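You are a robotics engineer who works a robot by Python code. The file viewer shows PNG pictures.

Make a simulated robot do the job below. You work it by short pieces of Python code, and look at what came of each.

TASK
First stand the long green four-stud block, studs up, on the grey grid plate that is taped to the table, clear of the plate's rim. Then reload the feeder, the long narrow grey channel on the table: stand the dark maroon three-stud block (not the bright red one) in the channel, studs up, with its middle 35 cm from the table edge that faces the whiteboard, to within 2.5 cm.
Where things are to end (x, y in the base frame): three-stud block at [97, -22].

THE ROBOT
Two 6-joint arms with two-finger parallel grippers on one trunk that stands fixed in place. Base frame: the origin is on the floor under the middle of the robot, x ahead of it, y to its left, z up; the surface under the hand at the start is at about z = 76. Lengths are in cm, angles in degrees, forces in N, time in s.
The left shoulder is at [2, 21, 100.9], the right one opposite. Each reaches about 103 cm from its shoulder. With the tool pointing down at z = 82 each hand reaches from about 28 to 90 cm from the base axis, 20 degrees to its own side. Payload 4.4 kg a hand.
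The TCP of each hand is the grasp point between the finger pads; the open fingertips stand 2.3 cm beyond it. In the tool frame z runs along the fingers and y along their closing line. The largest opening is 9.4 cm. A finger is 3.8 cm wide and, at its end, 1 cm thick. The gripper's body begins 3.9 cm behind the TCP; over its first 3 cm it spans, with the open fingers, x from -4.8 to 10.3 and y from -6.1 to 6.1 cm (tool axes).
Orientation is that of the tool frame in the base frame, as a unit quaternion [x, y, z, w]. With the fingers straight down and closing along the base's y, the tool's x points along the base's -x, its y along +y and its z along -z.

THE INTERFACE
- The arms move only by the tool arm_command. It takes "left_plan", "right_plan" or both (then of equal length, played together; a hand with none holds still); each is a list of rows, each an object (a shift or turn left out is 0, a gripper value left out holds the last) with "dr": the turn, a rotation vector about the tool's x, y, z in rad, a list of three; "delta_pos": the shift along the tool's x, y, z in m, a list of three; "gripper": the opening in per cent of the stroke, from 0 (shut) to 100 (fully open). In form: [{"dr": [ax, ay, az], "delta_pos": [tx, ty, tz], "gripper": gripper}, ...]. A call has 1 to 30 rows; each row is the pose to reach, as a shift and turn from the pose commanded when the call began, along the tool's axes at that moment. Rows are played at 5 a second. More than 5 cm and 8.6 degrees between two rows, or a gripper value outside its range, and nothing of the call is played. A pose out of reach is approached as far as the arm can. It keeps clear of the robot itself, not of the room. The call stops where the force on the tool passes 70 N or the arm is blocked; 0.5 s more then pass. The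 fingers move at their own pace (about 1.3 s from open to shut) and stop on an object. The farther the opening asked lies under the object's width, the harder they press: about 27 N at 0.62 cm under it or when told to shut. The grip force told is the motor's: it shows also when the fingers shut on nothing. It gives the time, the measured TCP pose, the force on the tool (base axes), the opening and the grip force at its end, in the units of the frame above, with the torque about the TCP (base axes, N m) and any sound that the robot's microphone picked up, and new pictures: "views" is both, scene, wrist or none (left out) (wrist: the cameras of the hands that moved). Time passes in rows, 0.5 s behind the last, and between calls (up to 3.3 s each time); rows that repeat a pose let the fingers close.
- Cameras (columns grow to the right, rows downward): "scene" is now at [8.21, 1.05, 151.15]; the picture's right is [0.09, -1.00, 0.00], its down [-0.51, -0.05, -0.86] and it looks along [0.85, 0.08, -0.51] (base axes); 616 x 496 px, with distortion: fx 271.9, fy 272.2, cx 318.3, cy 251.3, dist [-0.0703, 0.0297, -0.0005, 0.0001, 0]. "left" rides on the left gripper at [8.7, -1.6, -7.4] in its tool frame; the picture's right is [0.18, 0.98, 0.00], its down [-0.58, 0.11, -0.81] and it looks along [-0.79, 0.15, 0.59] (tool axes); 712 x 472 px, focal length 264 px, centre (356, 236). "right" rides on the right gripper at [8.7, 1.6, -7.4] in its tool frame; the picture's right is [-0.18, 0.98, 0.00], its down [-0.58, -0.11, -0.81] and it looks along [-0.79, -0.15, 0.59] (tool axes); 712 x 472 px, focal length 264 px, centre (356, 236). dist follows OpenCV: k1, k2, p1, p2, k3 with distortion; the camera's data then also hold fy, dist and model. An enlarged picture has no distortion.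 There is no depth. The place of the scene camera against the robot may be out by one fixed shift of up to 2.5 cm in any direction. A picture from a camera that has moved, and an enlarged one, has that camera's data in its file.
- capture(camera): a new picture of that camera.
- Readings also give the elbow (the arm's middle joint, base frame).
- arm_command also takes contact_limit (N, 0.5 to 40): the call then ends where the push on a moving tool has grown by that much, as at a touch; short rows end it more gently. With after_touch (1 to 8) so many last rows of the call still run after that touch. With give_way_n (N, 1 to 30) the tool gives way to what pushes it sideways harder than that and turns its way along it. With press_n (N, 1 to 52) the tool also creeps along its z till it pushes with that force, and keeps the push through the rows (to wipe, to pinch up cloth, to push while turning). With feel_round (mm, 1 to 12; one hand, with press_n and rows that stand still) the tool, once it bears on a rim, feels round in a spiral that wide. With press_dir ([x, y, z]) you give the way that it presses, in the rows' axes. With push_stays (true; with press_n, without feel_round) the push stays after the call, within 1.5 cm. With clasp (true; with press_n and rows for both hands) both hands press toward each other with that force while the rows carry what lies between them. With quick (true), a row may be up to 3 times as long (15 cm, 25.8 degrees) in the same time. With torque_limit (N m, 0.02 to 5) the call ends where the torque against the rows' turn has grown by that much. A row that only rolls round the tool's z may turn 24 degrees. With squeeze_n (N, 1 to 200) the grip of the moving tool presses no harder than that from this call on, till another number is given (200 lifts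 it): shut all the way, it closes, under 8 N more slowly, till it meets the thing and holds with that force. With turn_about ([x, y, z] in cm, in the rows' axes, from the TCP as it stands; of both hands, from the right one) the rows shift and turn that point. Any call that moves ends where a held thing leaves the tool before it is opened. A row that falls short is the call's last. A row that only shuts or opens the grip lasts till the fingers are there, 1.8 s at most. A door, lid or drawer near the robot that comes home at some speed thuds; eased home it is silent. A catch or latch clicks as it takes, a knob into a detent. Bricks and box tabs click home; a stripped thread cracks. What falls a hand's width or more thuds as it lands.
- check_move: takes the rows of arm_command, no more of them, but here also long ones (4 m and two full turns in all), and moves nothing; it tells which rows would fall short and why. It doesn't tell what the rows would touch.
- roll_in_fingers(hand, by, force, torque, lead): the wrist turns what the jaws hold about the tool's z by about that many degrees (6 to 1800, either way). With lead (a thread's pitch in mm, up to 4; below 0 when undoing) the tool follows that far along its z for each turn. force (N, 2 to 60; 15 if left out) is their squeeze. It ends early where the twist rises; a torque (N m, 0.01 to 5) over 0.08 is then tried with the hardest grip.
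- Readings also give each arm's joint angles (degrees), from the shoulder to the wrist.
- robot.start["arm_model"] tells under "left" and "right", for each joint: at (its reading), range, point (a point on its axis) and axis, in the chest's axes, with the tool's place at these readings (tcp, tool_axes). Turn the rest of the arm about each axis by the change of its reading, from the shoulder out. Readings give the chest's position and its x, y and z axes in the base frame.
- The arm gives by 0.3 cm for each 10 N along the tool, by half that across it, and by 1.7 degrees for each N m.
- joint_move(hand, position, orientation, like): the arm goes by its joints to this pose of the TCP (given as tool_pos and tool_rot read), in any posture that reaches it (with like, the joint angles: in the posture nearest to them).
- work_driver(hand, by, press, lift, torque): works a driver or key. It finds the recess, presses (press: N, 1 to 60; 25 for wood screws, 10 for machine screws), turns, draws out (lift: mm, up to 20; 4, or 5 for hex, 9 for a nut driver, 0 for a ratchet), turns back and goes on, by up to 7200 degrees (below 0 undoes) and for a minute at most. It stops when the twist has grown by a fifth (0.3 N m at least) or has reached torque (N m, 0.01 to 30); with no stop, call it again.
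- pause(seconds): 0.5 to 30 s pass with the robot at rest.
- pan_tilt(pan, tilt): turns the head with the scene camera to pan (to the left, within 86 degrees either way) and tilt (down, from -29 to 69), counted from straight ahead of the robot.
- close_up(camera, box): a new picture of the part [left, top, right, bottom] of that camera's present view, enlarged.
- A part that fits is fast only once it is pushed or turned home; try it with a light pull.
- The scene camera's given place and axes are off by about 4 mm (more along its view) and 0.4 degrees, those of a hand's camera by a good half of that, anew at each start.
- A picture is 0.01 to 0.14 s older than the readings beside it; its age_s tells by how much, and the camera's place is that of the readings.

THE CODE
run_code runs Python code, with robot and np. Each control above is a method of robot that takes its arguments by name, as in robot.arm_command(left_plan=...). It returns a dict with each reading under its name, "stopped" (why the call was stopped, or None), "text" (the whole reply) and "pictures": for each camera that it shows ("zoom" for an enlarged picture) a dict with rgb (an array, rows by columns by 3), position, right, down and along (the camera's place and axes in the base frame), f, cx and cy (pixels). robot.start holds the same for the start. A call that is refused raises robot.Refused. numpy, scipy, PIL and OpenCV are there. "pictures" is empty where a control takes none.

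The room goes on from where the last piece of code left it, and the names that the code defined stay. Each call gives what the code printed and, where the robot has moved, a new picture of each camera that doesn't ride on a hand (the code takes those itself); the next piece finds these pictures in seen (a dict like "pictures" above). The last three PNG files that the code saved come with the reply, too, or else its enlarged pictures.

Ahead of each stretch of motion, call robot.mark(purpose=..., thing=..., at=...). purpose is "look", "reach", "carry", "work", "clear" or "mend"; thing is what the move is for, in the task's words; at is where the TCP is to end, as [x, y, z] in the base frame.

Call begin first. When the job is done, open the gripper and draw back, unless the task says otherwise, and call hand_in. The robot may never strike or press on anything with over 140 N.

Request:
begin()

```text
The code runs in /workdir/runs/start0.
t: 0.0
left_tool_pos: [52.86, 27.5, 104.96]
left_tool_rot: [0.0, 1.0, 0.0, 0.0]
left_contact_force: [0.4, -0.4, 0.3]
left_torque: [0.02, 0.02, -0.01]
left_gripper_width: 9.41
left_grip_force: 0.0
left_joint angles: [-8.7, 18.5, 0.0, 115.2, -25.3, 52.4, 25.4]
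left_elbow: [20.64, 32.85, 142.51]
right_tool_pos: [66.99, -35.85, 110.13]
right_tool_rot: [0.0, 1.0, 0.0, 0.0]
right_contact_force: [0.5, 0.8, -0.8]
right_torque: [0.02, 0.01, 0.02]
right_gripper_width: 9.38
right_grip_force: 0.0
right_joint angles: [-1.5, 31.4, 0.0, 80.0, -21.3, 70.5, 9.1]
right_elbow: [29.73, -33.05, 136.79]
chest position: [-0.05, 0.08, 100.8]
chest axes: [[1.0, 0.0, 0.0], [0.0, 1.0, 0.0], [0.0, 0.0, 1.0]]
head pan, tilt: [5.4, 30.9]
at 0 s; pictures: scene
```

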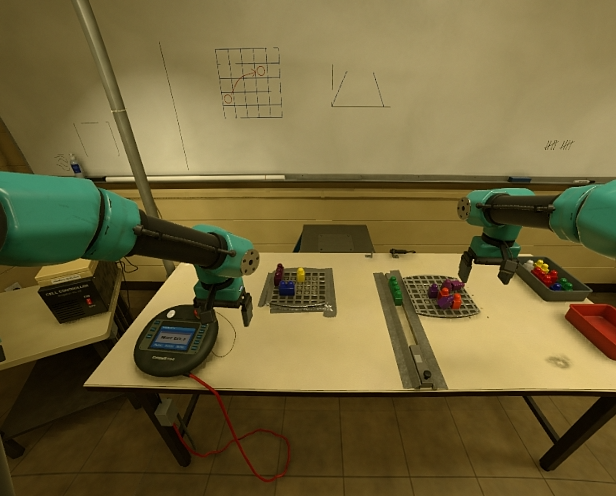

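```python
from PIL import Image
import json
print(robot.start.keys())
print(robot.start['arm_model'])
def sv(p,name,scale=1):
    im=Image.fromarray(np.asarray(p['rgb']).astype(np.uint8))
    if scale!=1: im=im.resize((int(im.width*scale),int(im.height*scale)),Image.LANCZOS)
    im.save(name)
def info(p): return {k:v for k,v in p.items() if k!='rgb'}
Z={}
for n,b in dict(a=[240,240,500,410],b=[250,250,350,330],c=[370,255,490,345]).items():
    r=robot.close_up(camera='scene',box=b)
    Z[n]=r['pictures']['zoom']; sv(Z[n],n+'.png'); print(info(Z[n]),Z[n]['rgb'].shape)
print(info(robot.start['pictures']['scene']))
```

```text
dict_keys(['stopped', 'text', 't', 'left_tool_pos', 'left_tool_rot', 'left_contact_force', 'left_torque', 'left_gripper_width', 'left_grip_force', 'left_joint angles', 'left_elbow', 'right_tool_pos', 'right_tool_rot', 'right_contact_force', 'right_torque', 'right_gripper_width', 'right_grip_force', 'right_joint angles', 'right_elbow', 'chest position', 'chest axes', 'head pan, tilt', 'pictures', 'arm_model'])
{'left': {'at': [-8.69, 18.46, 0.0, 115.16, -25.34, 52.37, 25.36], 'range': [[-129.0, 129.0], [-84.0, 118.0], [0.0, 0.0], [2.0, 147.0], [-164.0, 164.0], [-115.0, 115.0], [-172.0, 172.0]], 'point': [[2.0, 14.84, -16.77], [2.0, 20.96, 0.0], [6.39, 24.89, 12.73], [20.48, 33.07, 41.41], [31.76, 29.67, 37.11], [52.81, 27.5, 21.73], [52.81, 27.5, 14.73]], 'axis': [[0.0, 0.3429, 0.9394], [0.1511, 0.9286, -0.339], [0.0, 0.0, 0.0], [0.1511, 0.9286, -0.339], [-0.7156, 0.3393, 0.6106], [0.4284, 0.9036, -0.0001], [0.0, 0.0001, 1.0]], 'slides': [False, False, False, False, False, False, False], 'tcp': [52.81, 27.5, 4.03], 'tool_axes': [[-1.0, 0.0, 0.0], [0.0, 1.0, 0.0], [0.0, -0.0001, -1.0]]}, 'right': {'at': [-1.53, 31.43, 0.0, 79.98, -21.33, 70.46, 9.07],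 'range': [[-129.0, 129.0], [-84.0, 118.0], [0.0, 0.0], [2.0, 147.0], [-164.0, 164.0], [-115.0, 115.0], [-172.0, 172.0]], 'point': [[2.0, -14.84, -16.77], [2.0, -20.96, 0.0], [9.31, -24.88, 11.31], [29.87, -33.21, 35.73], [42.4, -32.72, 35.36], [66.95, -35.96, 26.94], [66.95, -35.96, 19.94]], 'axis': [[0.0, 0.3429, -0.9394], [-0.0267, 0.939, 0.3428], [0.0, 0.0, 0.0], [-0.0267, 0.939, 0.3428], [0.9307, 0.1485, -0.3344], [-0.1576, 0.9875, 0.0], [0.0, 0.0, -1.0]], 'slides': [False, False, False, False, False, False, False], 'tcp': [66.96, -35.96, 9.24], 'tool_axes': [[-1.0, 0.0001, 0.0], [0.0001, 1.0, 0.0], [0.0, 0.0, -1.0]]}}
{'position': array([  8.21,   1.05, 151.15]), 'right': array([ 0.0935, -0.9956,  0.    ]), 'down': array([-0.5108, -0.0479, -0.8584]), 'along': array([ 0.8546,  0.0802, -0.513 ]), 'f': 621.7, 'cx': 183.7, 'cy': 74.7, 'age_s': 0.029} (500, 616, 3)
{'position': array([  8.21,   1.05, 151.15]), 'right': array([ 0.0935, -0.9956,  0.    ]), 'down': array([-0.5108, -0.0479, -0.8584]), 'along': array([ 0.8546,  0.0802, -0.513 ]), 'f': 1659.9, 'cx': 421.0, 'cy': 11.7, 'age_s': 0.029} (500, 616, 3)
{'position': array([  8.21,   1.05, 151.15]), 'right': array([ 0.0935, -0.9956,  0.    ]), 'down': array([-0.5108, -0.0479, -0.8584]), 'along': array([ 0.8546,  0.0802, -0.513 ]), 'f': 1338.0, 'cx': -255.2, 'cy': 3.4, 'age_s': 0.029} (500, 616, 3)
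{'position': array([  8.21,   1.05, 151.15]), 'right': array([ 0.0935, -0.9956,  0.    ]), 'down': array([-0.5108, -0.0479, -0.8584]), 'along': array([ 0.8546,  0.0802, -0.513 ]), 'f': 271.9, 'cx': 318.3, 'cy': 251.3, 'fy': 272.2, 'dist': array([-0.0703,  0.0297, -0.0005,  0.0001,  0.    ]), 'model': 'radial', 'age_s': 0.029}
at 0 s; pictures: a.png, b.png, c.png
```

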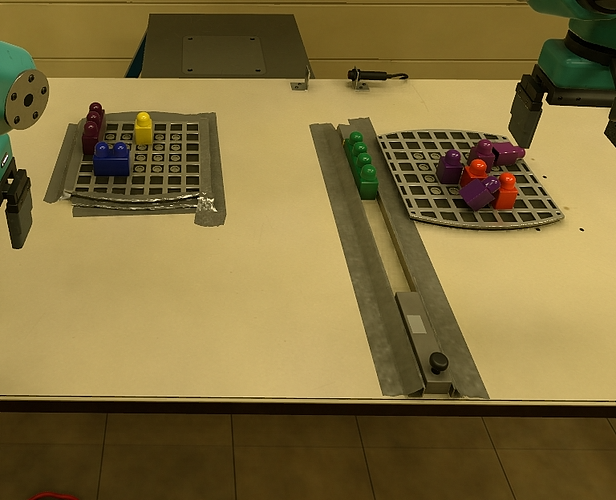

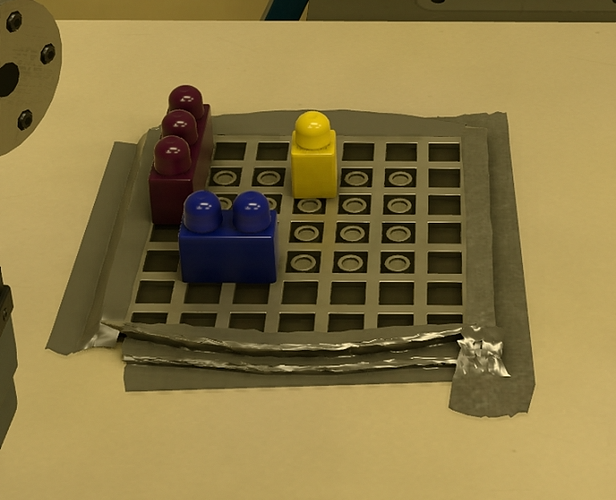

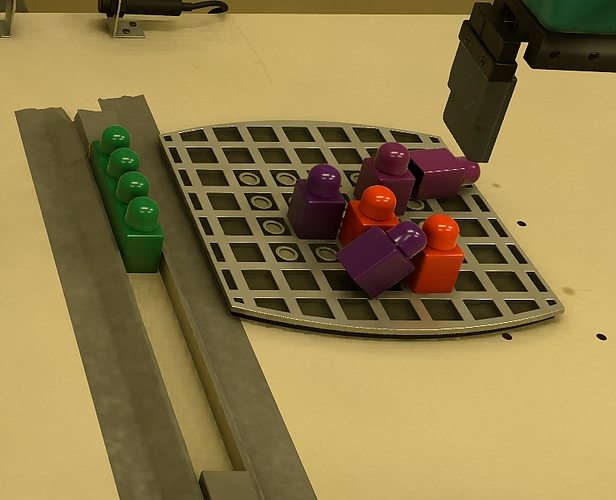

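```python
def ray(p,u,v):
    import cv2
    if 'dist' in p:
        K=np.array([[p['f'],0,p['cx']],[0,p.get('fy',p['f']),p['cy']],[0,0,1]])
        x,y=cv2.undistortPoints(np.array([[[u,v]]],float),K,np.array(p['dist'],float))[0,0]
    else:
        x=(u-p['cx'])/p['f']; y=(v-p['cy'])/p['f']
    d=np.array(p['right'])*x+np.array(p['down'])*y+np.array(p['along'])
    return np.array(p['position'],float),d/np.linalg.norm(d)
def onz(p,u,v,z):
    o,d=ray(p,u,v); return o+d*(z-o[2])/d[2]
def proj(p,P):
    q=np.array(P,float)-np.array(p['position'])
    z=q@np.array(p['along'])
    return np.stack([p['cx']+p['f']*(q@np.array(p['right']))/z,p['cy']+p['f']*(q@np.array(p['down']))/z],-1)
def tri(obs):
    A=np.zeros((3,3));b=np.zeros(3)
    for p,u,v in obs:
        o,d=ray(p,u,v);M=np.eye(3)-np.outer(d,d);A+=M;b+=M@o
    X=np.linalg.solve(A,b)
    return X,[np.linalg.norm(np.cross(X-ray(p,u,v)[0],ray(p,u,v)[1])) for p,u,v in obs]
np.set_printoptions(precision=2,suppress=True)
for c in ['left','right']:
    r=robot.capture(camera=c); Z[c+'0']=r['pictures'][c]; sv(Z[c+'0'],c+'.png',1.5); print(info(Z[c+'0']))
for n,(u,v) in dict(tfl=(0,397),tfr=(615,400),tbl=(100,78),tbr=(500,80)).items(): print(n,onz(Z['a'],u,v,76))
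for n,(u,v) in dict(g1=(128,273),g2=(159,271),chl=(200,472),chr=(236,470)).items(): print(n,onz(Z['c'],u,v,76))
for n,(u,v) in dict(m1=(152,224),b1=(182,282),b2=(276,282),y1=(293,198),y2=(337,197),pr1=(465,137),pr2=(466,325),pl=(130,322)).items(): print(n,onz(Z['b'],u,v,77))
```

```text
{'position': array([ 44.14,  25.81, 112.32]), 'right': array([-0.18,  0.98,  0.  ]), 'down': array([0.58, 0.11, 0.81]), 'along': array([ 0.79,  0.15, -0.59]), 'f': 264.4, 'cx': 356.0, 'cy': 236.0, 'age_s': 0.042}
{'position': array([ 58.33, -34.46, 117.52]), 'right': array([0.18, 0.98, 0.  ]), 'down': array([ 0.58, -0.11,  0.81]), 'along': array([ 0.79, -0.15, -0.59]), 'f': 264.4, 'cx': 356.0, 'cy': 236.0, 'age_s': 0.031}
tfl [52.31 28.47 76.  ]
tfr [ 59.15 -48.59  76.  ]
tbl [130.08  32.12  76.  ]
tbr [137.88 -60.58  76.  ]
g1 [ 93.49 -22.46  76.  ]
g2 [ 93.97 -25.03  76.  ]
chl [ 73.56 -24.38  76.  ]
chr [ 73.97 -26.89  76.  ]
m1 [100.38  29.08  77.  ]
b1 [94.31 25.56 77.  ]
b2 [94.91 19.15 77.  ]
y1 [104.35  19.5   77.  ]
y2 [104.77  16.3   77.  ]
pr1 [113.25   7.49  77.  ]
pr2 [91.77  5.9  77.  ]
pl [89.98 28.11 77.  ]
at 0 s; pictures: left.png, right.png
```

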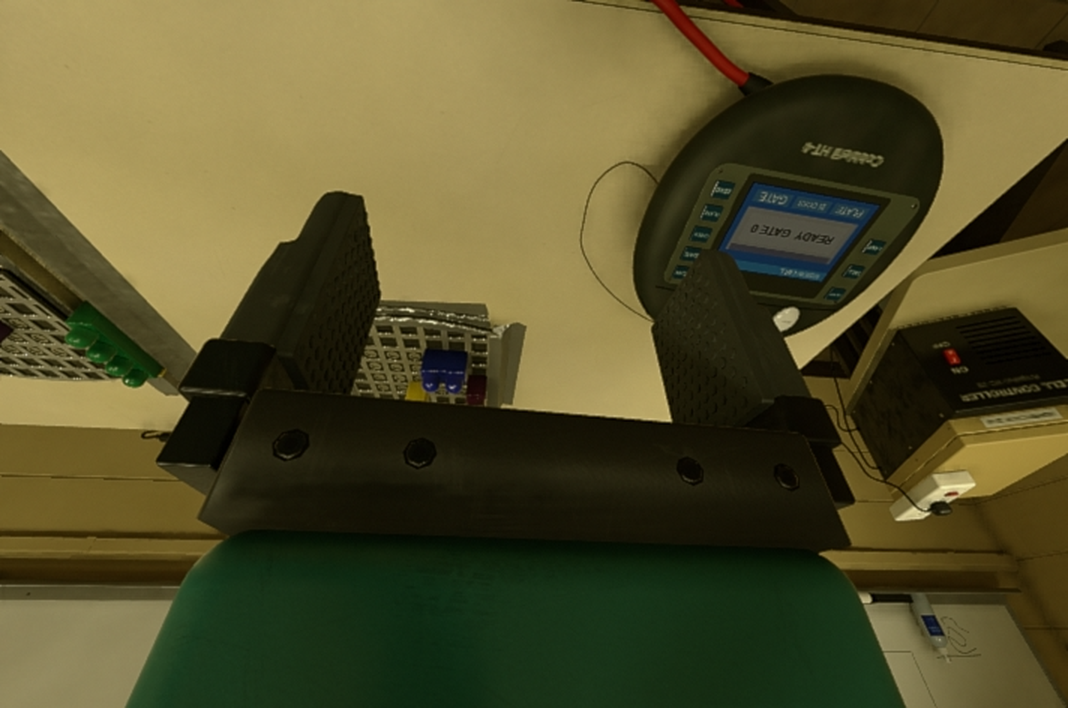

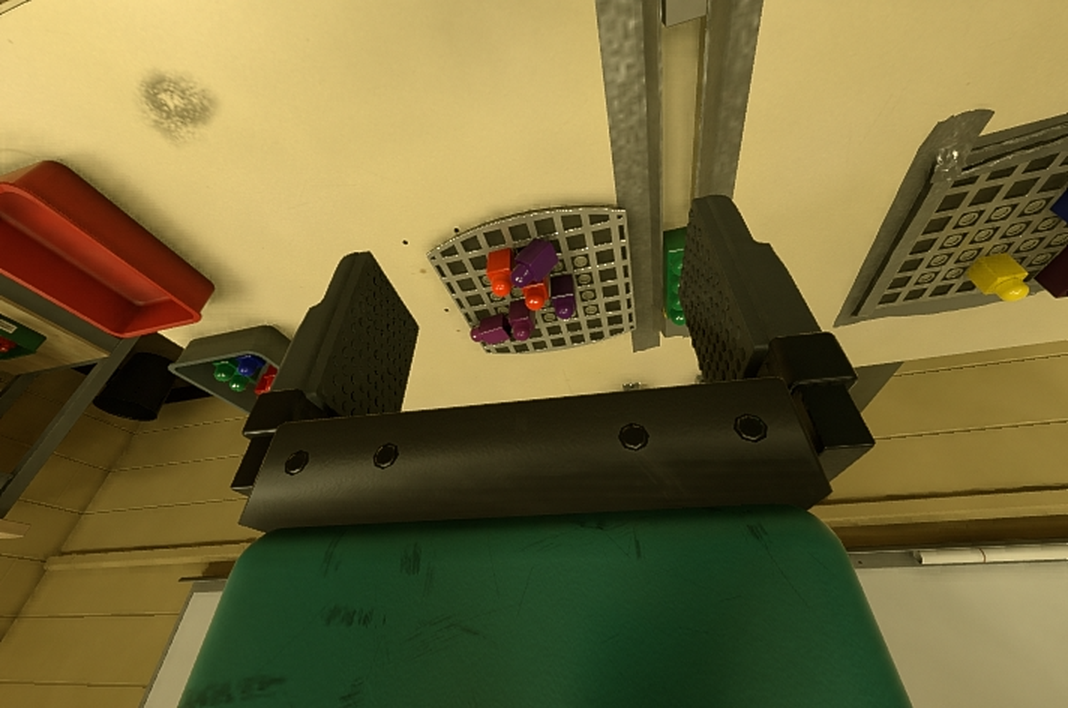

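```python
def cu(cam,box,name,flip=False):
    r=robot.close_up(camera=cam,box=box); p=r['pictures']['zoom']; Z[name]=p; sv(p,name+'.png'); print(name,p['rgb'].shape,p['f'],p['cx'],p['cy']); return p
cu('right',[275,120,475,253],'r1')
cu('right',[532,65,712,225],'r2')
cu('left',[230,190,365,280],'l1')
```

```text
r1 (472, 712, 3) 938.5 288.6 411.7
r2 (472, 712, 3) 780.1 -338.2 504.4
l1 (472, 712, 3) 1386.9 662.8 241.2
at 0 s; pictures: r1.png, r2.png, l1.png
```

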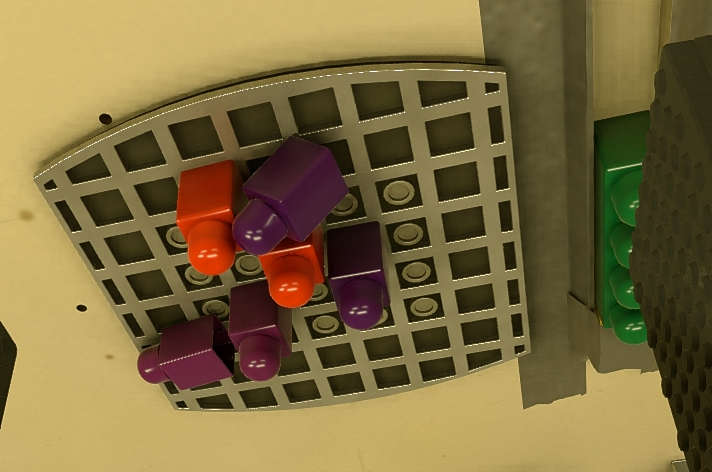

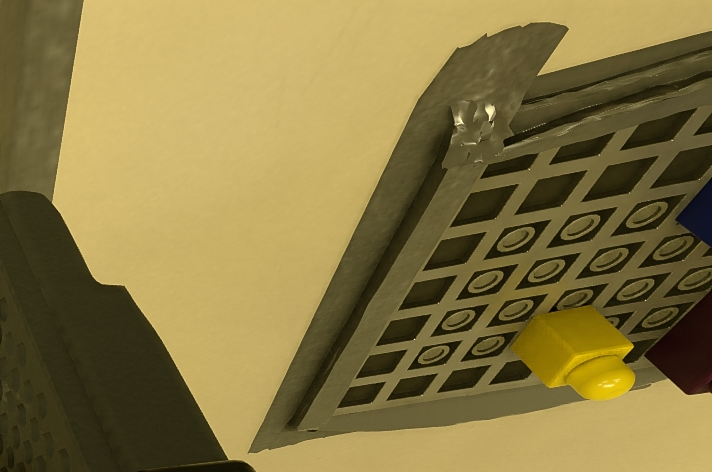

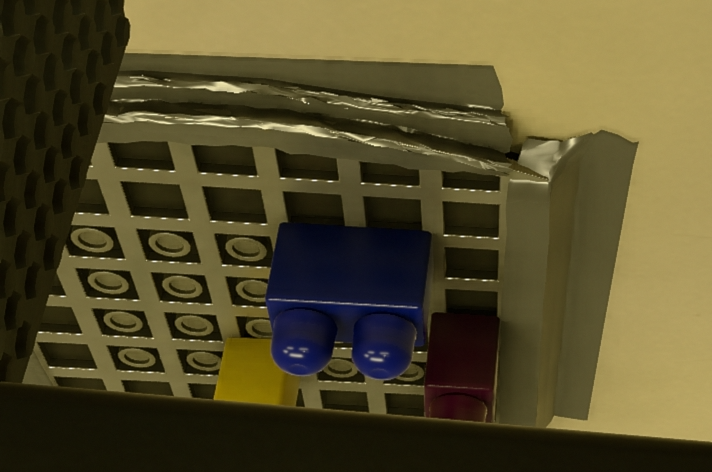

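```python
cu('left',[0,170,150,300],'l2')
cu('scene',[372,265,427,310],'s1')
cu('scene',[262,258,317,302],'s2')
```

```text
l2 (472, 712, 3) 960.1 1292.6 239.6
s1 (500, 616, 3) 2971.4 -588.5 -150.1
s2 (500, 616, 3) 3027.5 630.4 -70.9
at 0 s; pictures: l2.png, s1.png, s2.png
```

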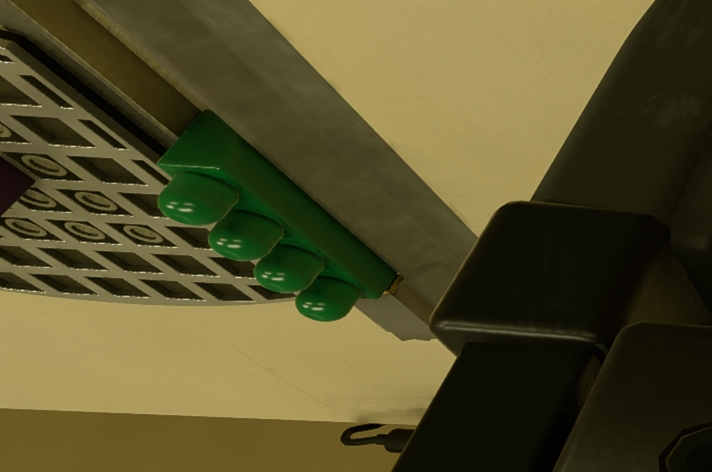

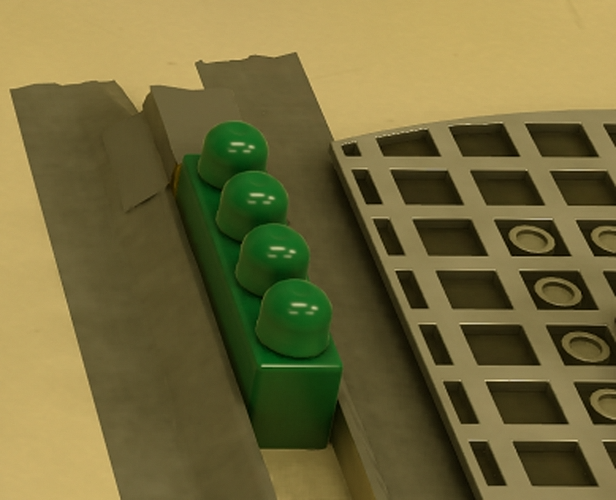

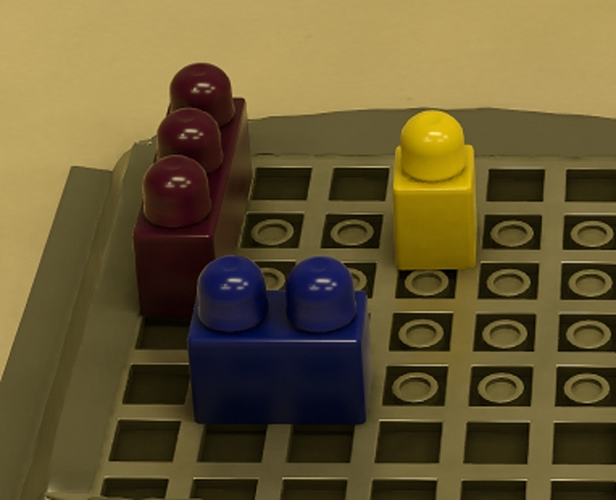

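```python
from scipy.optimize import least_squares
from scipy.spatial.transform import Rotation as Rot
F={
'dot1':[('c',507,336),('r1',105,119)],
'dot2':[('c',521,223),('r1',81,308)],
'tNL':[('b',46,349),('l1',638,142)],
'tN':[('b',125,390),('l1',494,66)],
'tFL':[('b',115,142),('l1',587,419)],
'tFR':[('b',507,112),('r2',248,452)],
'tNR':[('b',449,407),('r2',568,28)],
'chT':[('s1',297,53),('r1',524,408)],
'ring1':[('b',398,263),('r2',516,239),('l1',91,240)],
'ring2':[('b',351,263),('r2',581,227),('l1',168,244)],
'ring3':[('b',304,263),('r2',648,214),('l1',247,248)],
'ring4':[('b',400,178),('r2',433,354),('l1',136,357)],
'gTL':[('s1',258,366),('l2',219,168)],
'gTR':[('s1',341,364),('l2',159,163),('r1',604,171)],
'p2c':[('s1',331,141),('r1',529,352)],
'p2r1':[('s1',531,239),('r1',424,307),('l2',142,235)],
'p2r4':[('c',288,253),('r1',398,192)],
'blueBL':[('s2',195,422),('l1',431,232)],
'blueBR':[('s2',366,423),('l1',280,223)],
'marBL':[('s2',140,318),('l1',499,317)],
}
camof=lambda n:'s' if n in 'abc' or n[0]=='s' else n[0]
def adj(p,x):
    q=dict(p);R=Rot.from_rotvec(x[3:]).as_matrix()
    q['position']=np.array(p['position'])+x[:3]
    for k in['right','down','along']: q[k]=R@np.array(p[k])
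    return q
names=list(F)
X0=np.array([tri([(Z[n],u,v) for n,u,v in F[k]])[0] for k in names])
tab=['dot1','dot2','tNL','tN','tFL','tFR','tNR','chT']
def res(x):
    C=dict(s=x[0:6],l=x[6:12],r=x[12:18]);zt=x[18];X=x[19:].reshape(-1,3);o=[]
    for k,P in zip(names,X):
        for n,u,v in F[k]:
            o+=list((proj(adj(Z[n],C[camof(n)]),P)-[u,v])/1.5)
        if k in tab:o.append((P[2]-zt)/0.05)
    o+=list(C['s'][:3]/1.5)+list(C['s'][3:]/0.005)
    for c in 'lr':o+=list(C[c][:3]/0.2)+list(C[c][3:]/0.003)
    return np.array(o)
s=least_squares(res,np.r_[np.zeros(18),76,X0.ravel()])
C=dict(s=s.x[0:6],l=s.x[6:12],r=s.x[12:18])
for c in C: print(c,C[c][:3],np.degrees(C[c][3:]))
print('table',s.x[18],s.cost)
for k,P in zip(names,s.x[19:].reshape(-1,3)):print(k,P)
A={n:adj(Z[n],C[camof(n)]) for n in Z}
zt=s.x[18]
for n,(u,v) in dict(tfl=(0,397),tfr=(615,400),tbl=(100,78),tbr=(500,80)).items(): print(n,onz(A['a'],u,v,zt))
```

```text
s [-0.55 -0.09 -1.11] [ 0.15  0.07 -0.14]
l [ 0.1   0.02 -0.08] [0.11 0.04 0.05]
r [-0.09 -0.02  0.1 ] [-0.04 -0.02  0.08]
table 75.98418425886489 5.193330077221606
dot1 [ 86.76 -49.65  75.99]
dot2 [100.48 -56.09  75.98]
tNL [86.25 32.79 75.98]
tN [82.92 26.72 75.98]
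tFL [109.23  34.01  75.98]
tFR [115.93   4.24  75.98]
tNR [83.28  6.31 75.98]
chT [116.95 -27.5   75.99]
ring1 [95.5  10.75 77.11]
ring2 [95.23 13.94 77.11]
ring3 [95.02 17.22 77.04]
ring4 [105.14  11.52  77.05]
gTL [ 91.39 -21.47  79.81]
gTR [ 91.81 -24.46  79.71]
p2c [109.02 -27.44  77.08]
p2r1 [103.01 -34.06  77.26]
p2r4 [ 93.23 -34.87  77.44]
blueBL [92.08 24.96 77.27]
blueBR [92.71 18.71 77.16]
marBL [97.74 28.34 77.46]
tfl [51.09 28.07 75.98]
tfr [ 57.51 -47.76  75.98]
tbl [127.61  31.44  75.98]
tbr [134.64 -59.64  75.98]
at 0 s; pictures: none, as the robot has not moved
```

```python
import cv2
def plan(p,z,xr,yr,name,ppc=25,polys=[]):
    xs=np.arange(xr[1],xr[0],-1/ppc); ys=np.arange(yr[1],yr[0],-1/ppc)
    XX,YY=np.meshgrid(xs,ys,indexing='ij'); P=np.stack([XX,YY,np.full_like(XX,z)],-1)
    uv=proj(p,P).astype(np.float32)
    im=cv2.remap(np.asarray(p['rgb']).astype(np.uint8),uv[...,0],uv[...,1],cv2.INTER_CUBIC)
    im=np.clip(255*(im/255.)**0.7,0,255).astype(np.uint8)
    for x in range(int(np.ceil(xr[0]/5))*5,int(xr[1]),5):
        r=int((xr[1]-x)*ppc); cv2.line(im,(0,r),(im.shape[1],r),(0,255,255),1); cv2.putText(im,str(x),(2,r-2),0,0.5,(255,0,0),1)
    for y in range(int(np.ceil(yr[0]/5))*5,int(yr[1]),5):
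        c=int((yr[1]-y)*ppc); cv2.line(im,(c,0),(c,im.shape[0]),(0,255,255),1); cv2.putText(im,str(y),(c+2,14),0,0.5,(255,0,0),1)
    for Q in polys:
        Q=np.array(Q); cv2.polylines(im,[np.stack([(yr[1]-Q[:,1])*ppc,(xr[1]-Q[:,0])*ppc],-1).astype(np.int32)],True,(255,0,255),1)
    Image.fromarray(im).save(name)
plan(A['b'],77.3,(82,118),(0,36),'p1.png')
plan(A['c'],76,(75,120),(-40,-12),'p2.png',ppc=20)
print('green top',[onz(A['s1'],u,v,79.8) for u,v in [(258,366),(342,364),(184,155)]])
print('green bot',[onz(A['s1'],u,v,76) for u,v in [(258,448),(329,448)]])
print('mar top',[onz(A['s2'],u,v,81.1) for u,v in [(134,236),(214,236),(246,98)]])
print('mar bot',[onz(A['s2'],u,v,77.3) for u,v in [(140,318)]], onz(A['l1'],499,317,77.3),onz(A['l1'],433,313,77.3))
print('blue top',[onz(A['s2'],u,v,81.1) for u,v in [(188,339),(365,340),(369,292)]])
print('yellow top',[onz(A['s2'],u,v,81.1) for u,v in [(393,191),(476,191),(474,146)]])
print('yellow bot',[onz(A['s2'],u,v,77.3) for u,v in [(397,269),(476,268)]])
cu('scene',[380,300,460,395],'s3')
```

```text
green top [array([ 91.38, -21.48,  79.8 ]), array([ 91.76, -24.48,  79.8 ]), array([103.83, -20.49,  79.8 ])]
green bot [array([ 91.35, -22.01,  76.  ]), array([ 91.58, -24.57,  76.  ])]
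mar top [array([98.05, 28.3 , 81.1 ]), array([98.32, 25.28, 81.1 ]), array([107.61,  25.93,  81.1 ])]
mar bot [array([97.89, 28.36, 77.3 ])] [98.07 28.37 77.3 ] [98.28 25.37 77.3 ]
blue top [array([92.13, 24.92, 81.1 ]), array([92.63, 18.54, 81.1 ]), array([95.43, 18.85, 81.1 ])]
yellow top [array([101.78,  18.97,  81.1 ]), array([102.06,  15.77,  81.1 ]), array([105.06,  16.26,  81.1 ])]
yellow bot [array([101.82,  18.98,  77.3 ]), array([102.15,  15.89,  77.3 ])]
s3 (500, 616, 3) 1370.0 -217.1 -246.8
at 0 s; pictures: p1.png, p2.png, s3.png
```

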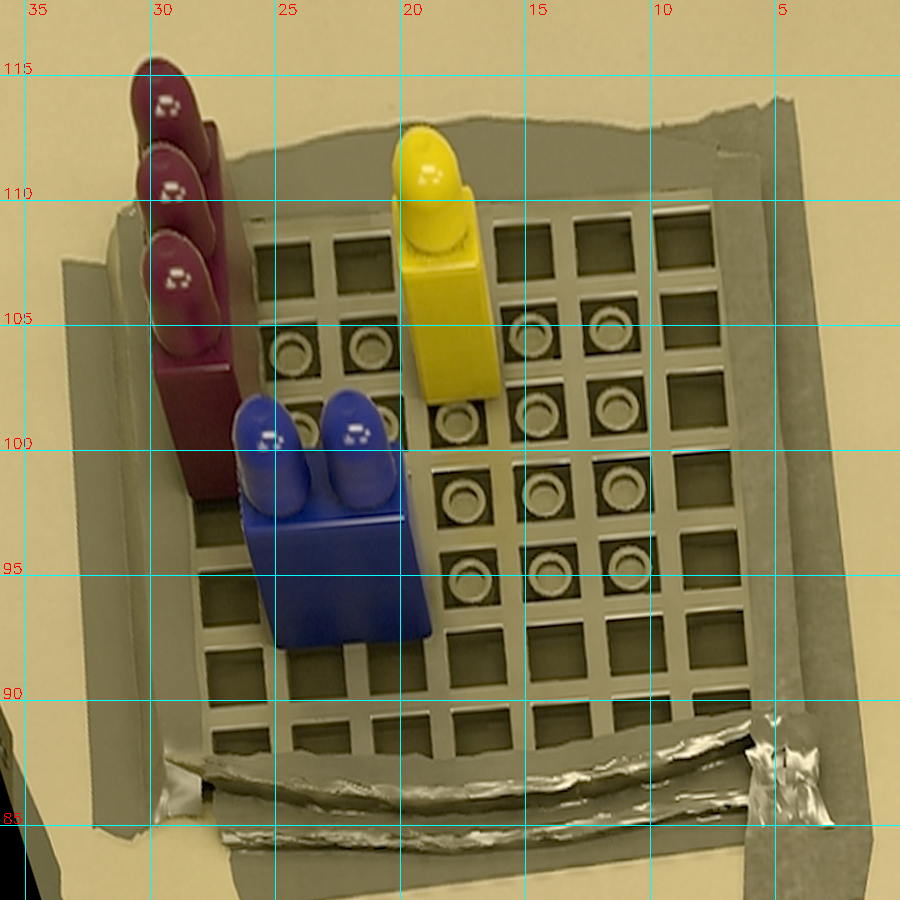

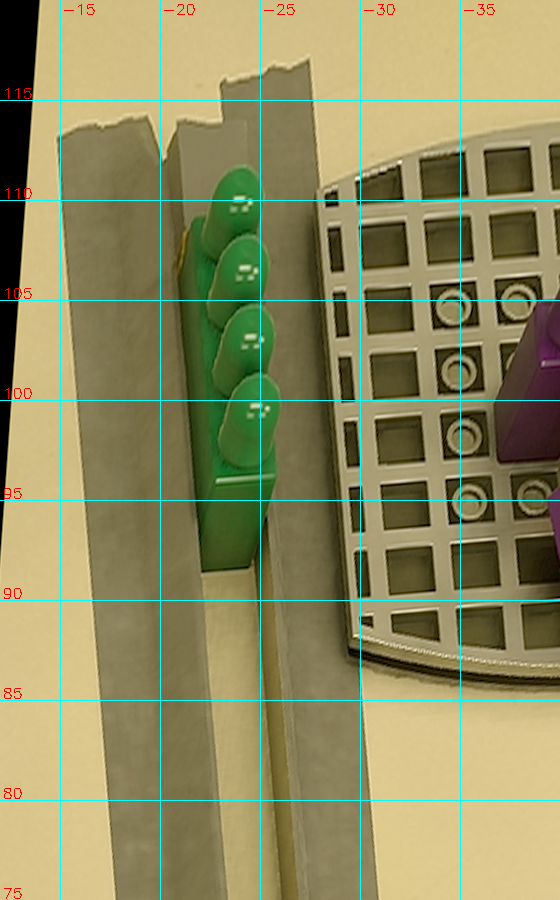

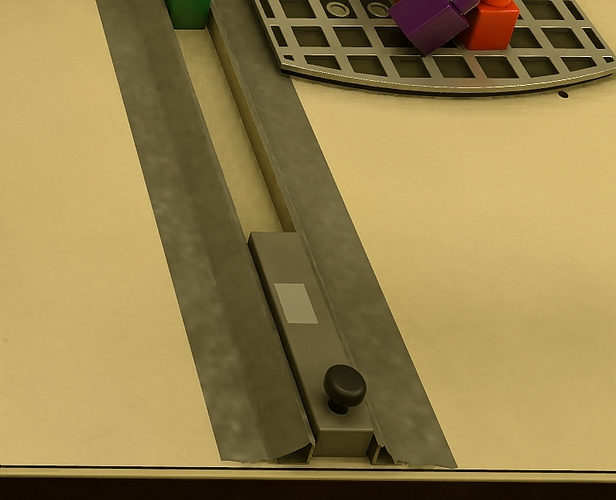

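```python
AM=robot.start['arm_model']; CH=np.array(robot.start['chest position'])
def fk(h,q,pts=False):
    m=AM[h];R=np.eye(3);t=np.zeros(3);P=[]
    for i in range(7):
        a=np.array(m['axis'][i]);p=np.array(m['point'][i]);P.append(R@p+t+CH)
        if i==2: continue
        Ri=Rot.from_rotvec(a/np.linalg.norm(a)*np.radians(q[i]-m['at'][i])).as_matrix()
        t=t+R@(p-Ri@p);R=R@Ri
    T=R@np.array(m['tcp'])+t+CH;RR=R@np.array(m['tool_axes']).T
    return (T,RR,np.array(P)) if pts else (T,RR)
idx=[0,1,3,4,5,6]
def ik(h,p,R,q0,lim=True):
    rg=np.array(AM[h]['range'])[idx]
    if not lim: rg=np.array([[-400,400]]*6,float);rg[2]=[2,147]
    def f(x):
        q=np.zeros(7);q[idx]=x;T,RR=fk(h,q)
        return np.r_[T-p,20*Rot.from_matrix(RR@R.T).as_rotvec()]
    s=least_squares(f,np.clip(np.array(q0,float)[idx],rg[:,0]+.01,rg[:,1]-.01),bounds=(rg[:,0],rg[:,1]))
    q=np.zeros(7);q[idx]=s.x;return q,np.linalg.norm(s.fun)
R0=np.diag([-1.,1,-1])
def ori(yaw,tilt,roll=180):
    return Rot.from_euler('z',yaw,degrees=True).as_matrix()@Rot.from_euler('y',-tilt,degrees=True).as_matrix()@R0@Rot.from_euler('z',roll,degrees=True).as_matrix()
print(ori(0,50))
for h,p,yaw in [('right',(95,-22.7,81.2),4.6),('right',(94,10.8,82.5),4.6),('right',(94,10.8,82.5),12),('left',(100,27,81),4),('left',(100,27,88),4),('left',(76,-2,79.7),0),('right',(77,-2,81.2),0)]:
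    for tilt in (40,45,50,55,60):
        q,e=ik(h,np.array(p),ori(yaw,tilt,0),[0,60,0,40,-20 if h=='right' else -20,40,10],lim=False)
        print(h,p,yaw,tilt,q.round(0),round(e,2))
```

```text
[[ 0.64  0.    0.77]
 [ 0.   -1.    0.  ]
 [ 0.77  0.   -0.64]]
right (95, -22.7, 81.2) 4.6 40 [ -0.  74.   0.  50. -41.  19.  23.] 0.0
right (95, -22.7, 81.2) 4.6 45 [  2.  72.   0.  60. -76.   9.  57.] 0.0
right (95, -22.7, 81.2) 4.6 50 [   7.   72.    0.   60. -130.    5.  107.] 0.0
right (95, -22.7, 81.2) 4.6 55 [  1.  72.   0.  52.   9.  -1. -29.] 2.42
right (95, -22.7, 81.2) 4.6 60 [   9.   73.    0.   49.  151.    3. -176.] 0.21
right (94, 10.8, 82.5) 4.6 40 [-22.  95.   0.  20. -45.  38.  40.] 1.07
right (94, 10.8, 82.5) 4.6 45 [-22.  95.   0.  21. -51.  34.  45.] 0.14
right (94, 10.8, 82.5) 4.6 50 [-20.  89.   0.  40. -79.  25.  72.] 0.0
right (94, 10.8, 82.5) 4.6 55 [ -17.   87.    0.   45. -102.   22.   94.] 0.0
right (94, 10.8, 82.5) 4.6 60 [ -16.   86.    0.   47. -120.   23.  111.] 0.0
right (94, 10.8, 82.5) 12 40 [-22.  94.   0.  19. -37.  36.  27.] 0.93
right (94, 10.8, 82.5) 12 45 [-21.  93.   0.  23. -43.  30.  33.] 0.0
right (94, 10.8, 82.5) 12 50 [-19.  87.   0.  42. -76.  18.  65.] 0.0
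right (94, 10.8, 82.5) 12 55 [ -16.   85.    0.   47. -107.   15.   94.] 0.0
right (94, 10.8, 82.5) 12 60 [ -14.   85.    0.   48. -131.   16.  116.] 0.0
left (100, 27, 81) 4 40 [  1.  88.   0.  18. -33.  33.  17.] 1.76
left (100, 27, 81) 4 45 [  1.  88.   0.  19. -35.  29.  19.] 0.85
left (100, 27, 81) 4 50 [  2.  87.   0.  23. -41.  22.  25.] 0.0
left (100, 27, 81) 4 55 [  6.  81.   0.  42. -97.   9.  79.] 0.0
left (100, 27, 81) 4 60 [   9.   81.    0.   41. -136.    7.  116.] 0.0
left (100, 27, 88) 4 40 [ -1.  83.   0.  18. -30.  38.  14.] 1.57
left (100, 27, 88) 4 45 [ -1.  84.   0.  18. -32.  34.  16.] 0.61
left (100, 27, 88) 4 50 [  0.  79.   0.  31. -44.  23.  28.] 0.0
left (100, 27, 88) 4 55 [  3.  75.   0.  46. -82.  12.  65.] 0.0
left (100, 27, 88) 4 60 [   7.   74.    0.   48. -123.    9.  105.] 0.0
left (76, -2, 79.7) 0 40 [ -13.   64.    0.   97. -126.   30.  128.] 0.0
left (76, -2, 79.7) 0 45 [ -12.   65.    0.   97. -136.   34.  136.] 0.0
left (76, -2, 79.7) 0 50 [ -12.   65.    0.   98. -143.   38.  142.] 0.0
left (76, -2, 79.7) 0 55 [ -11.   66.    0.   98. -149.   43.  146.] 0.0
left (76, -2, 79.7) 0 60 [-21.  68.   0.  85.  47. -40. -45.] 0.0
right (77, -2, 81.2) 0 40 [ -10.   61.    0.   97. -128.   28.  126.] 0.0
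right (77, -2, 81.2) 0 45 [  -9.   62.    0.   98. -138.   32.  135.] 0.0
right (77, -2, 81.2) 0 50 [  -8.   62.    0.   99. -146.   36.  141.] 0.0
right (77, -2, 81.2) 0 55 [  -8.   63.    0.   99. -152.   41.  146.] 0.0
right (77, -2, 81.2) 0 60 [-18.  65.   0.  87.  44. -39. -45.] 0.0
at 0 s; pictures: none, as the robot has not moved
```

```python
rng=np.random.default_rng(0)
def jac(h,q):
    T,R=fk(h,q);J=[]
    for i in idx:
        qq=np.array(q,float);qq[i]+=0.01;T2,R2=fk(h,qq)
        J.append(np.r_[(T2-T)/50,Rot.from_matrix(R2@R.T).as_rotvec()]/np.radians(0.01))
    return np.array(J).T
def allik(h,p,R):
    S=[]
    for q5 in (-150,-90,-30,30,90,150):
      for q6 in(-30,30):
        for q7 in(-150,-50,50,150):
            q,e=ik(h,np.array(p,float),R,[0,70,0,50,q5,q6,q7])
            if e<0.02 and not any(np.abs(q-s).max()<2 for s in S):S.append(q)
    return sorted(S,key=lambda q:q[4])
for h,p,yaw in [('right',(95,-22.7,81.2),4.6),('right',(94,10.8,82.5),4.6),('right',(80,-2,81.2),4.6),('left',(100,27,81),4),('left',(80,-2,79.7),4)]:
    for tilt in (45,50,55,60,65):
        print(h,p,tilt,[(q[idx].round(0).astype(int).tolist(),round(float(np.linalg.det(jac(h,q))),2)) for q in allik(h,p,ori(yaw,tilt))])
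```

```text
right (95, -22.7, 81.2) 45 [([2, 72, 60, -76, 9, -124], 0.09)]
right (95, -22.7, 81.2) 50 [([7, 72, 60, -130, 5, -73], 0.11)]
right (95, -22.7, 81.2) 55 []
right (95, -22.7, 81.2) 60 []
right (95, -22.7, 81.2) 65 [([0, 73, 52, 22, -11, 138], -0.11), ([10, 73, 51, 153, 10, 3], 0.09)]
right (94, 10.8, 82.5) 45 []
right (94, 10.8, 82.5) 50 [([-20, 89, 39, -78, 25, -108], 0.13)]
right (94, 10.8, 82.5) 55 [([-17, 87, 45, -102, 22, -86], 0.19), ([-15, 93, 14, 133, -28, 33], -0.11)]
right (94, 10.8, 82.5) 60 [([-16, 86, 47, -120, 23, -69], 0.23), ([-16, 91, 19, 119, -23, 47], -0.15)]
right (94, 10.8, 82.5) 65 [([-15, 87, 48, -134, 25, -57], 0.26), ([-17, 90, 22, 102, -20, 65], -0.16)]
right (80, -2, 81.2) 45 [([-8, 63, 92, -139, 26, -50], 0.43), ([-12, 65, 72, 89, -20, 83], -0.32)]
right (80, -2, 81.2) 50 [([-7, 64, 92, -149, 30, -41], 0.47), ([-14, 65, 75, 69, -22, 104], -0.32)]
right (80, -2, 81.2) 55 [([-6, 64, 93, -157, 34, -35], 0.52), ([-16, 65, 79, 52, -26, 121], -0.36)]
right (80, -2, 81.2) 60 [([-6, 65, 93, -163, 39, -31], 0.57), ([-16, 66, 82, 40, -32, 133], -0.44)]
right (80, -2, 81.2) 65 [([-17, 67, 84, 32, -39, 141], -0.52)]
left (100, 27, 81) 45 []
left (100, 27, 81) 50 [([2, 87, 23, -41, 22, -155], -0.02)]
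left (100, 27, 81) 55 [([6, 81, 42, -97, 9, -101], -0.08), ([10, 89, 12, 164, -22, -5], 0.03)]
left (100, 27, 81) 60 [([9, 81, 41, -136, 7, -64], -0.1), ([10, 85, 22, 159, -11, 0], 0.07)]
left (100, 27, 81) 65 [([10, 84, 25, 150, -4, 9], 0.05)]
left (80, -2, 79.7) 45 [([-13, 68, 89, -126, 33, -51], -0.51), ([-16, 69, 67, 91, -28, 89], 0.45)]
left (80, -2, 79.7) 50 [([-12, 68, 90, -135, 37, -44], -0.56), ([-18, 70, 70, 78, -30, 103], 0.45)]
left (80, -2, 79.7) 55 [([-12, 69, 91, -142, 41, -38], -0.61), ([-19, 70, 72, 66, -33, 115], 0.48)]
left (80, -2, 79.7) 60 [([-11, 70, 91, -147, 46, -34], -0.65), ([-20, 71, 74, 56, -38, 125], 0.52)]
left (80, -2, 79.7) 65 [([-11, 71, 91, -152, 51, -31], -0.69), ([-20, 72, 76, 48, -43, 133], 0.58)]
at 0 s; pictures: none, as the robot has not moved
```

```python
p=cu('scene',[408,362,448,394],'s4')
A['s4']=adj(p,C['s'])
# pad outline in tool frame
def padview(h,p,tcp,R,y,name):
    ppc=60
    xs=np.arange(-6,6,1/ppc);zs=np.arange(-6,4,1/ppc)
    ZZ,XX=np.meshgrid(zs,xs,indexing='ij');P=np.stack([XX,np.full_like(XX,y),ZZ],-1)@R.T+tcp
    uv=proj(p,P).astype(np.float32)
    im=cv2.remap(np.asarray(p['rgb']).astype(np.uint8),uv[...,0],uv[...,1],cv2.INTER_CUBIC)
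    im=np.clip(255*(im/255.)**0.5,0,255).astype(np.uint8)
    for x in range(-6,6):cv2.line(im,((x+6)*ppc,0),((x+6)*ppc,600),(0,255,255) if x else (255,0,0),1)
    for z in range(-6,4):cv2.line(im,(0,(z+6)*ppc),(720,(z+6)*ppc),(0,255,255) if z else (255,0,0),1)
    Image.fromarray(im).save(name)
padview('right',Z['right0'],np.array(robot.start['right_tool_pos']),R0,-4.7,'pad.png')
cu('right',[390,0,520,160],'r3')
```

```text
s4 (500, 616, 3) 3961.9 -1331.0 -1640.9
r3 (472, 712, 3) 780.1 64.0 696.2
at 0 s; pictures: s4.png, pad.png, r3.png
```

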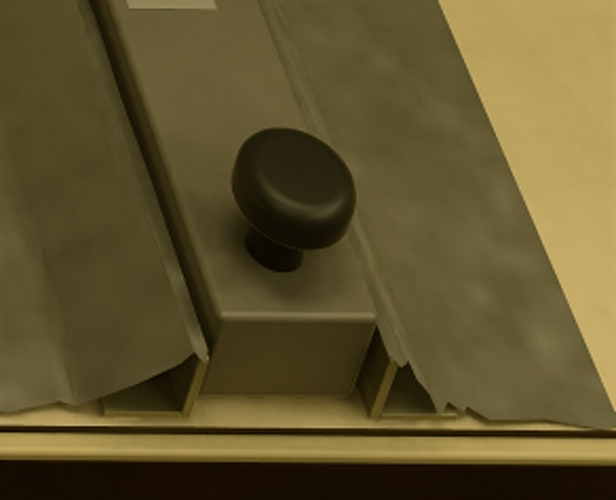

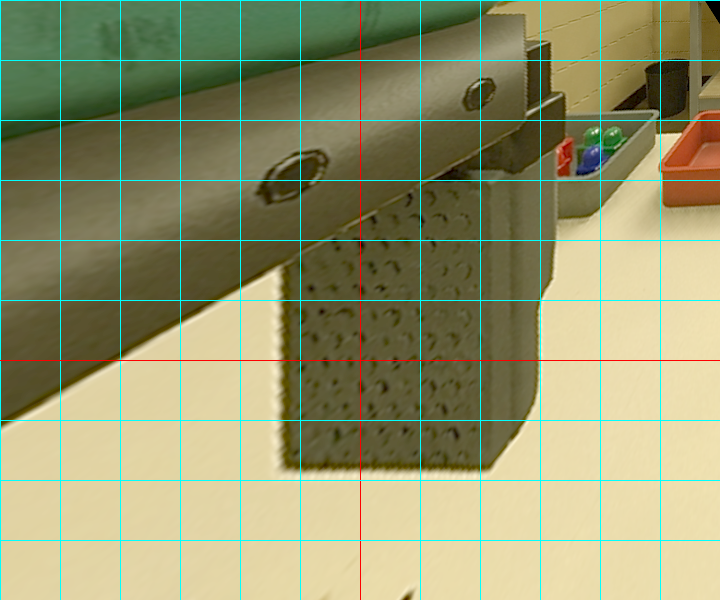

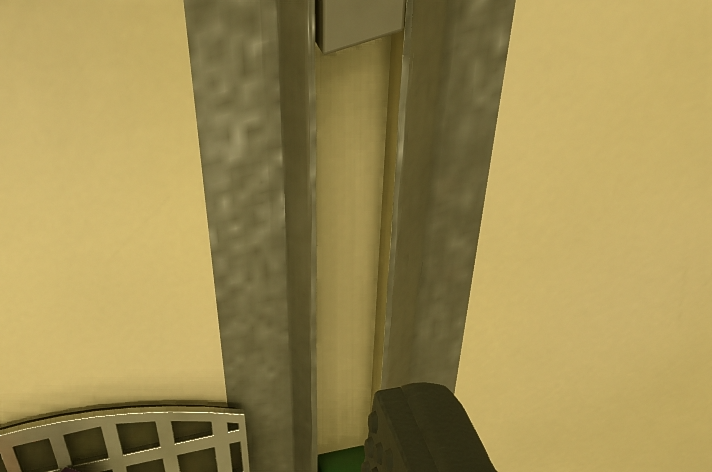

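```python
def vert(p,b,t,z=76):
    B=onz(p,*b,z);o,d=ray(p,*t)
    s=((B-o)[:2]@d[:2])/(d[:2]@d[:2]);return B,o+s*d
print(vert(A['s4'],(189,416),(208,358)),vert(A['s4'],(371,418),(391,362)))
A['r3']=adj(Z['r3'],C['r'])
print('right rail top',[onz(A['r3'],u,v,77.9) for u,v in [(316,60),(317,450)]])
print('left rail bottom',[onz(A['r3'],u,v,76) for u,v in [(391,40),(372,390)]])
print('left rail top',[onz(A['r3'],u,v,77.9) for u,v in [(404,40),(382,385)]])
padview('right',Z['right0'],np.array(robot.start['right_tool_pos']),R0,4.7,'pad.png')
from scipy.spatial.transform import Slerp
def track(h,poses,q0,verbose=True):
    q=np.array(q0,float);out=[]
    for p,R in poses:
        q,e=ik(h,np.array(p,float),R,q);T,RR,P=fk(h,q,True)
        a=P[4]-P[3]
        if verbose:print(np.round(p,1),q[idx].round(0),round(e,2),'det',round(np.linalg.det(jac(h,q)),2),'elbow',P[3].round(0),'fa',P[4].round(0),'wr',P[5].round(0))
        out.append(q)
    return out
ps=[((95,-22.7,81.2),ori(4.6,50)),((94,-22.8,81.2),ori(4.6,50)),((94,-22.8,84),ori(4.6,50)),((94,-22.8,87),ori(4.6,50)),((90,-23,87),ori(4.6,50)),((94,-15,88),ori(4.6,50)),((94,-5,88),ori(4.6,50)),((94,5,87),ori(4.6,50)),((94.5,11.3,86),ori(4.6,50)),((94.5,11.3,82.5),ori(4.6,50)),((95.2,11.3,82.5),ori(4.6,50))]
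_=track('right',ps,[7,72,0,60,-130,5,-73])
```

```text
(array([ 55.71, -24.15,  76.  ]), array([ 55.71, -24.15,  77.88])) (array([ 55.98, -27.67,  76.  ]), array([ 55.99, -27.66,  77.81]))
right rail top [array([ 70.3 , -26.27,  77.9 ]), array([ 89.71, -24.82,  77.9 ])]
left rail bottom [array([ 70.76, -22.82,  76.  ]), array([ 87.5 , -21.49,  76.  ])]
left rail top [array([ 70.28, -22.84,  77.9 ]), array([ 85.95, -21.57,  77.9 ])]
[ 95.  -22.7  81.2] [   7.   72.   60. -130.    5.  -73.] 0.0 det 0.11 elbow [ 47. -30. 109.] fa [ 59. -30. 104.] wr [ 81. -24.  93.]
[ 94.  -22.8  81.2] [   8.   70.   62. -140.    5.  -63.] 0.0 det 0.12 elbow [ 47. -31. 110.] fa [ 58. -31. 105.] wr [ 80. -24.  93.]
[ 94.  -22.8  84. ] [   7.   68.   65. -131.    5.  -71.] 0.0 det 0.13 elbow [ 46. -31. 112.] fa [ 58. -30. 107.] wr [ 80. -24.  95.]
[ 94.  -22.8  87. ] [   5.   65.   67. -120.    6.  -82.] 0.0 det 0.13 elbow [ 46. -30. 114.] fa [ 57. -29. 109.] wr [ 80. -24.  98.]
[ 90 -23  87] [   8.   60.   74. -150.    7.  -53.] 0.0 det 0.15 elbow [ 44. -33. 117.] fa [ 55. -32. 112.] wr [ 76. -24.  98.]
[ 94 -15  88] [  -1.   66.   67. -113.   11.  -84.] 0.0 det 0.19 elbow [ 46. -25. 115.] fa [ 58. -23. 110.] wr [ 80. -16.  99.]
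[94 -5 88] [  -9.   71.   64. -103.   16.  -89.] 0.0 det 0.23 elbow [ 47. -19. 114.] fa [ 58. -15. 110.] wr [80. -6. 99.]
[94  5 87] [-16.  78.  53. -89.  22. -99.] 0.0 det 0.21 elbow [ 47. -11. 110.] fa [ 58.  -6. 107.] wr [80.  4. 98.]
[94.5 11.3 86. ] [ -21.   89.   34.  -67.   28. -119.] 0.0 det 0.1 elbow [ 46.  -4. 104.] fa [ 57.   1. 103.] wr [81. 10. 97.]
[94.5 11.3 82.5] [ -21.   92.   31.  -69.   27. -118.] 0.0 det 0.07 elbow [ 46.  -4. 101.] fa [57.  2. 99.] wr [81. 10. 94.]
[95.2 11.3 82.5] [ -21.   96.   22.  -61.   29. -127.] 0.38 det 0.0 elbow [45. -2. 98.] fa [57.  2. 98.] wr [81. 10. 94.]
at 0 s; pictures: pad.png
```

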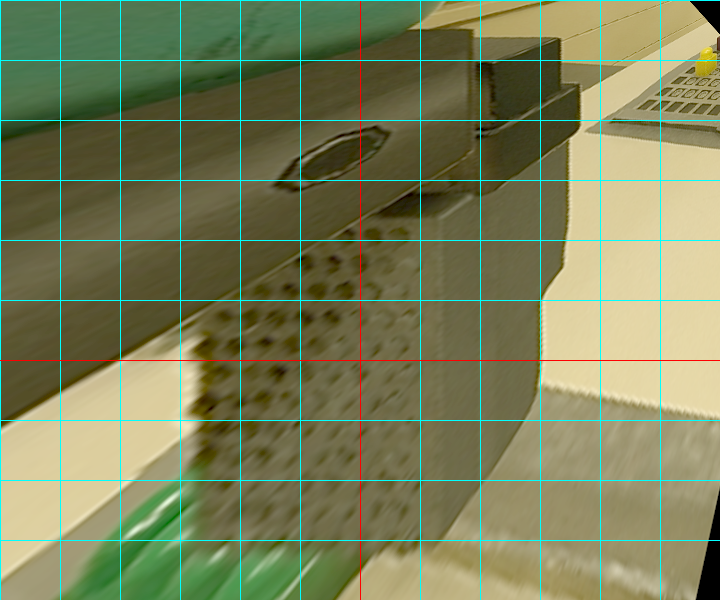

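```python
for n,b in dict(g1=[445,185,565,295],g2=[170,220,290,335]).items():
    p=cu('scene',b,n);A[n]=adj(p,C['s'])
    Image.fromarray(np.clip(255*(p['rgb']/255.)**0.6,0,255).astype(np.uint8)).resize((1232,1000),Image.LANCZOS).save(n+'.png')
```

```text
g1 (500, 616, 3) 1189.7 -535.3 300.9
g2 (500, 616, 3) 1157.2 691.8 135.4
at 0 s; pictures: g1.png, g2.png
```

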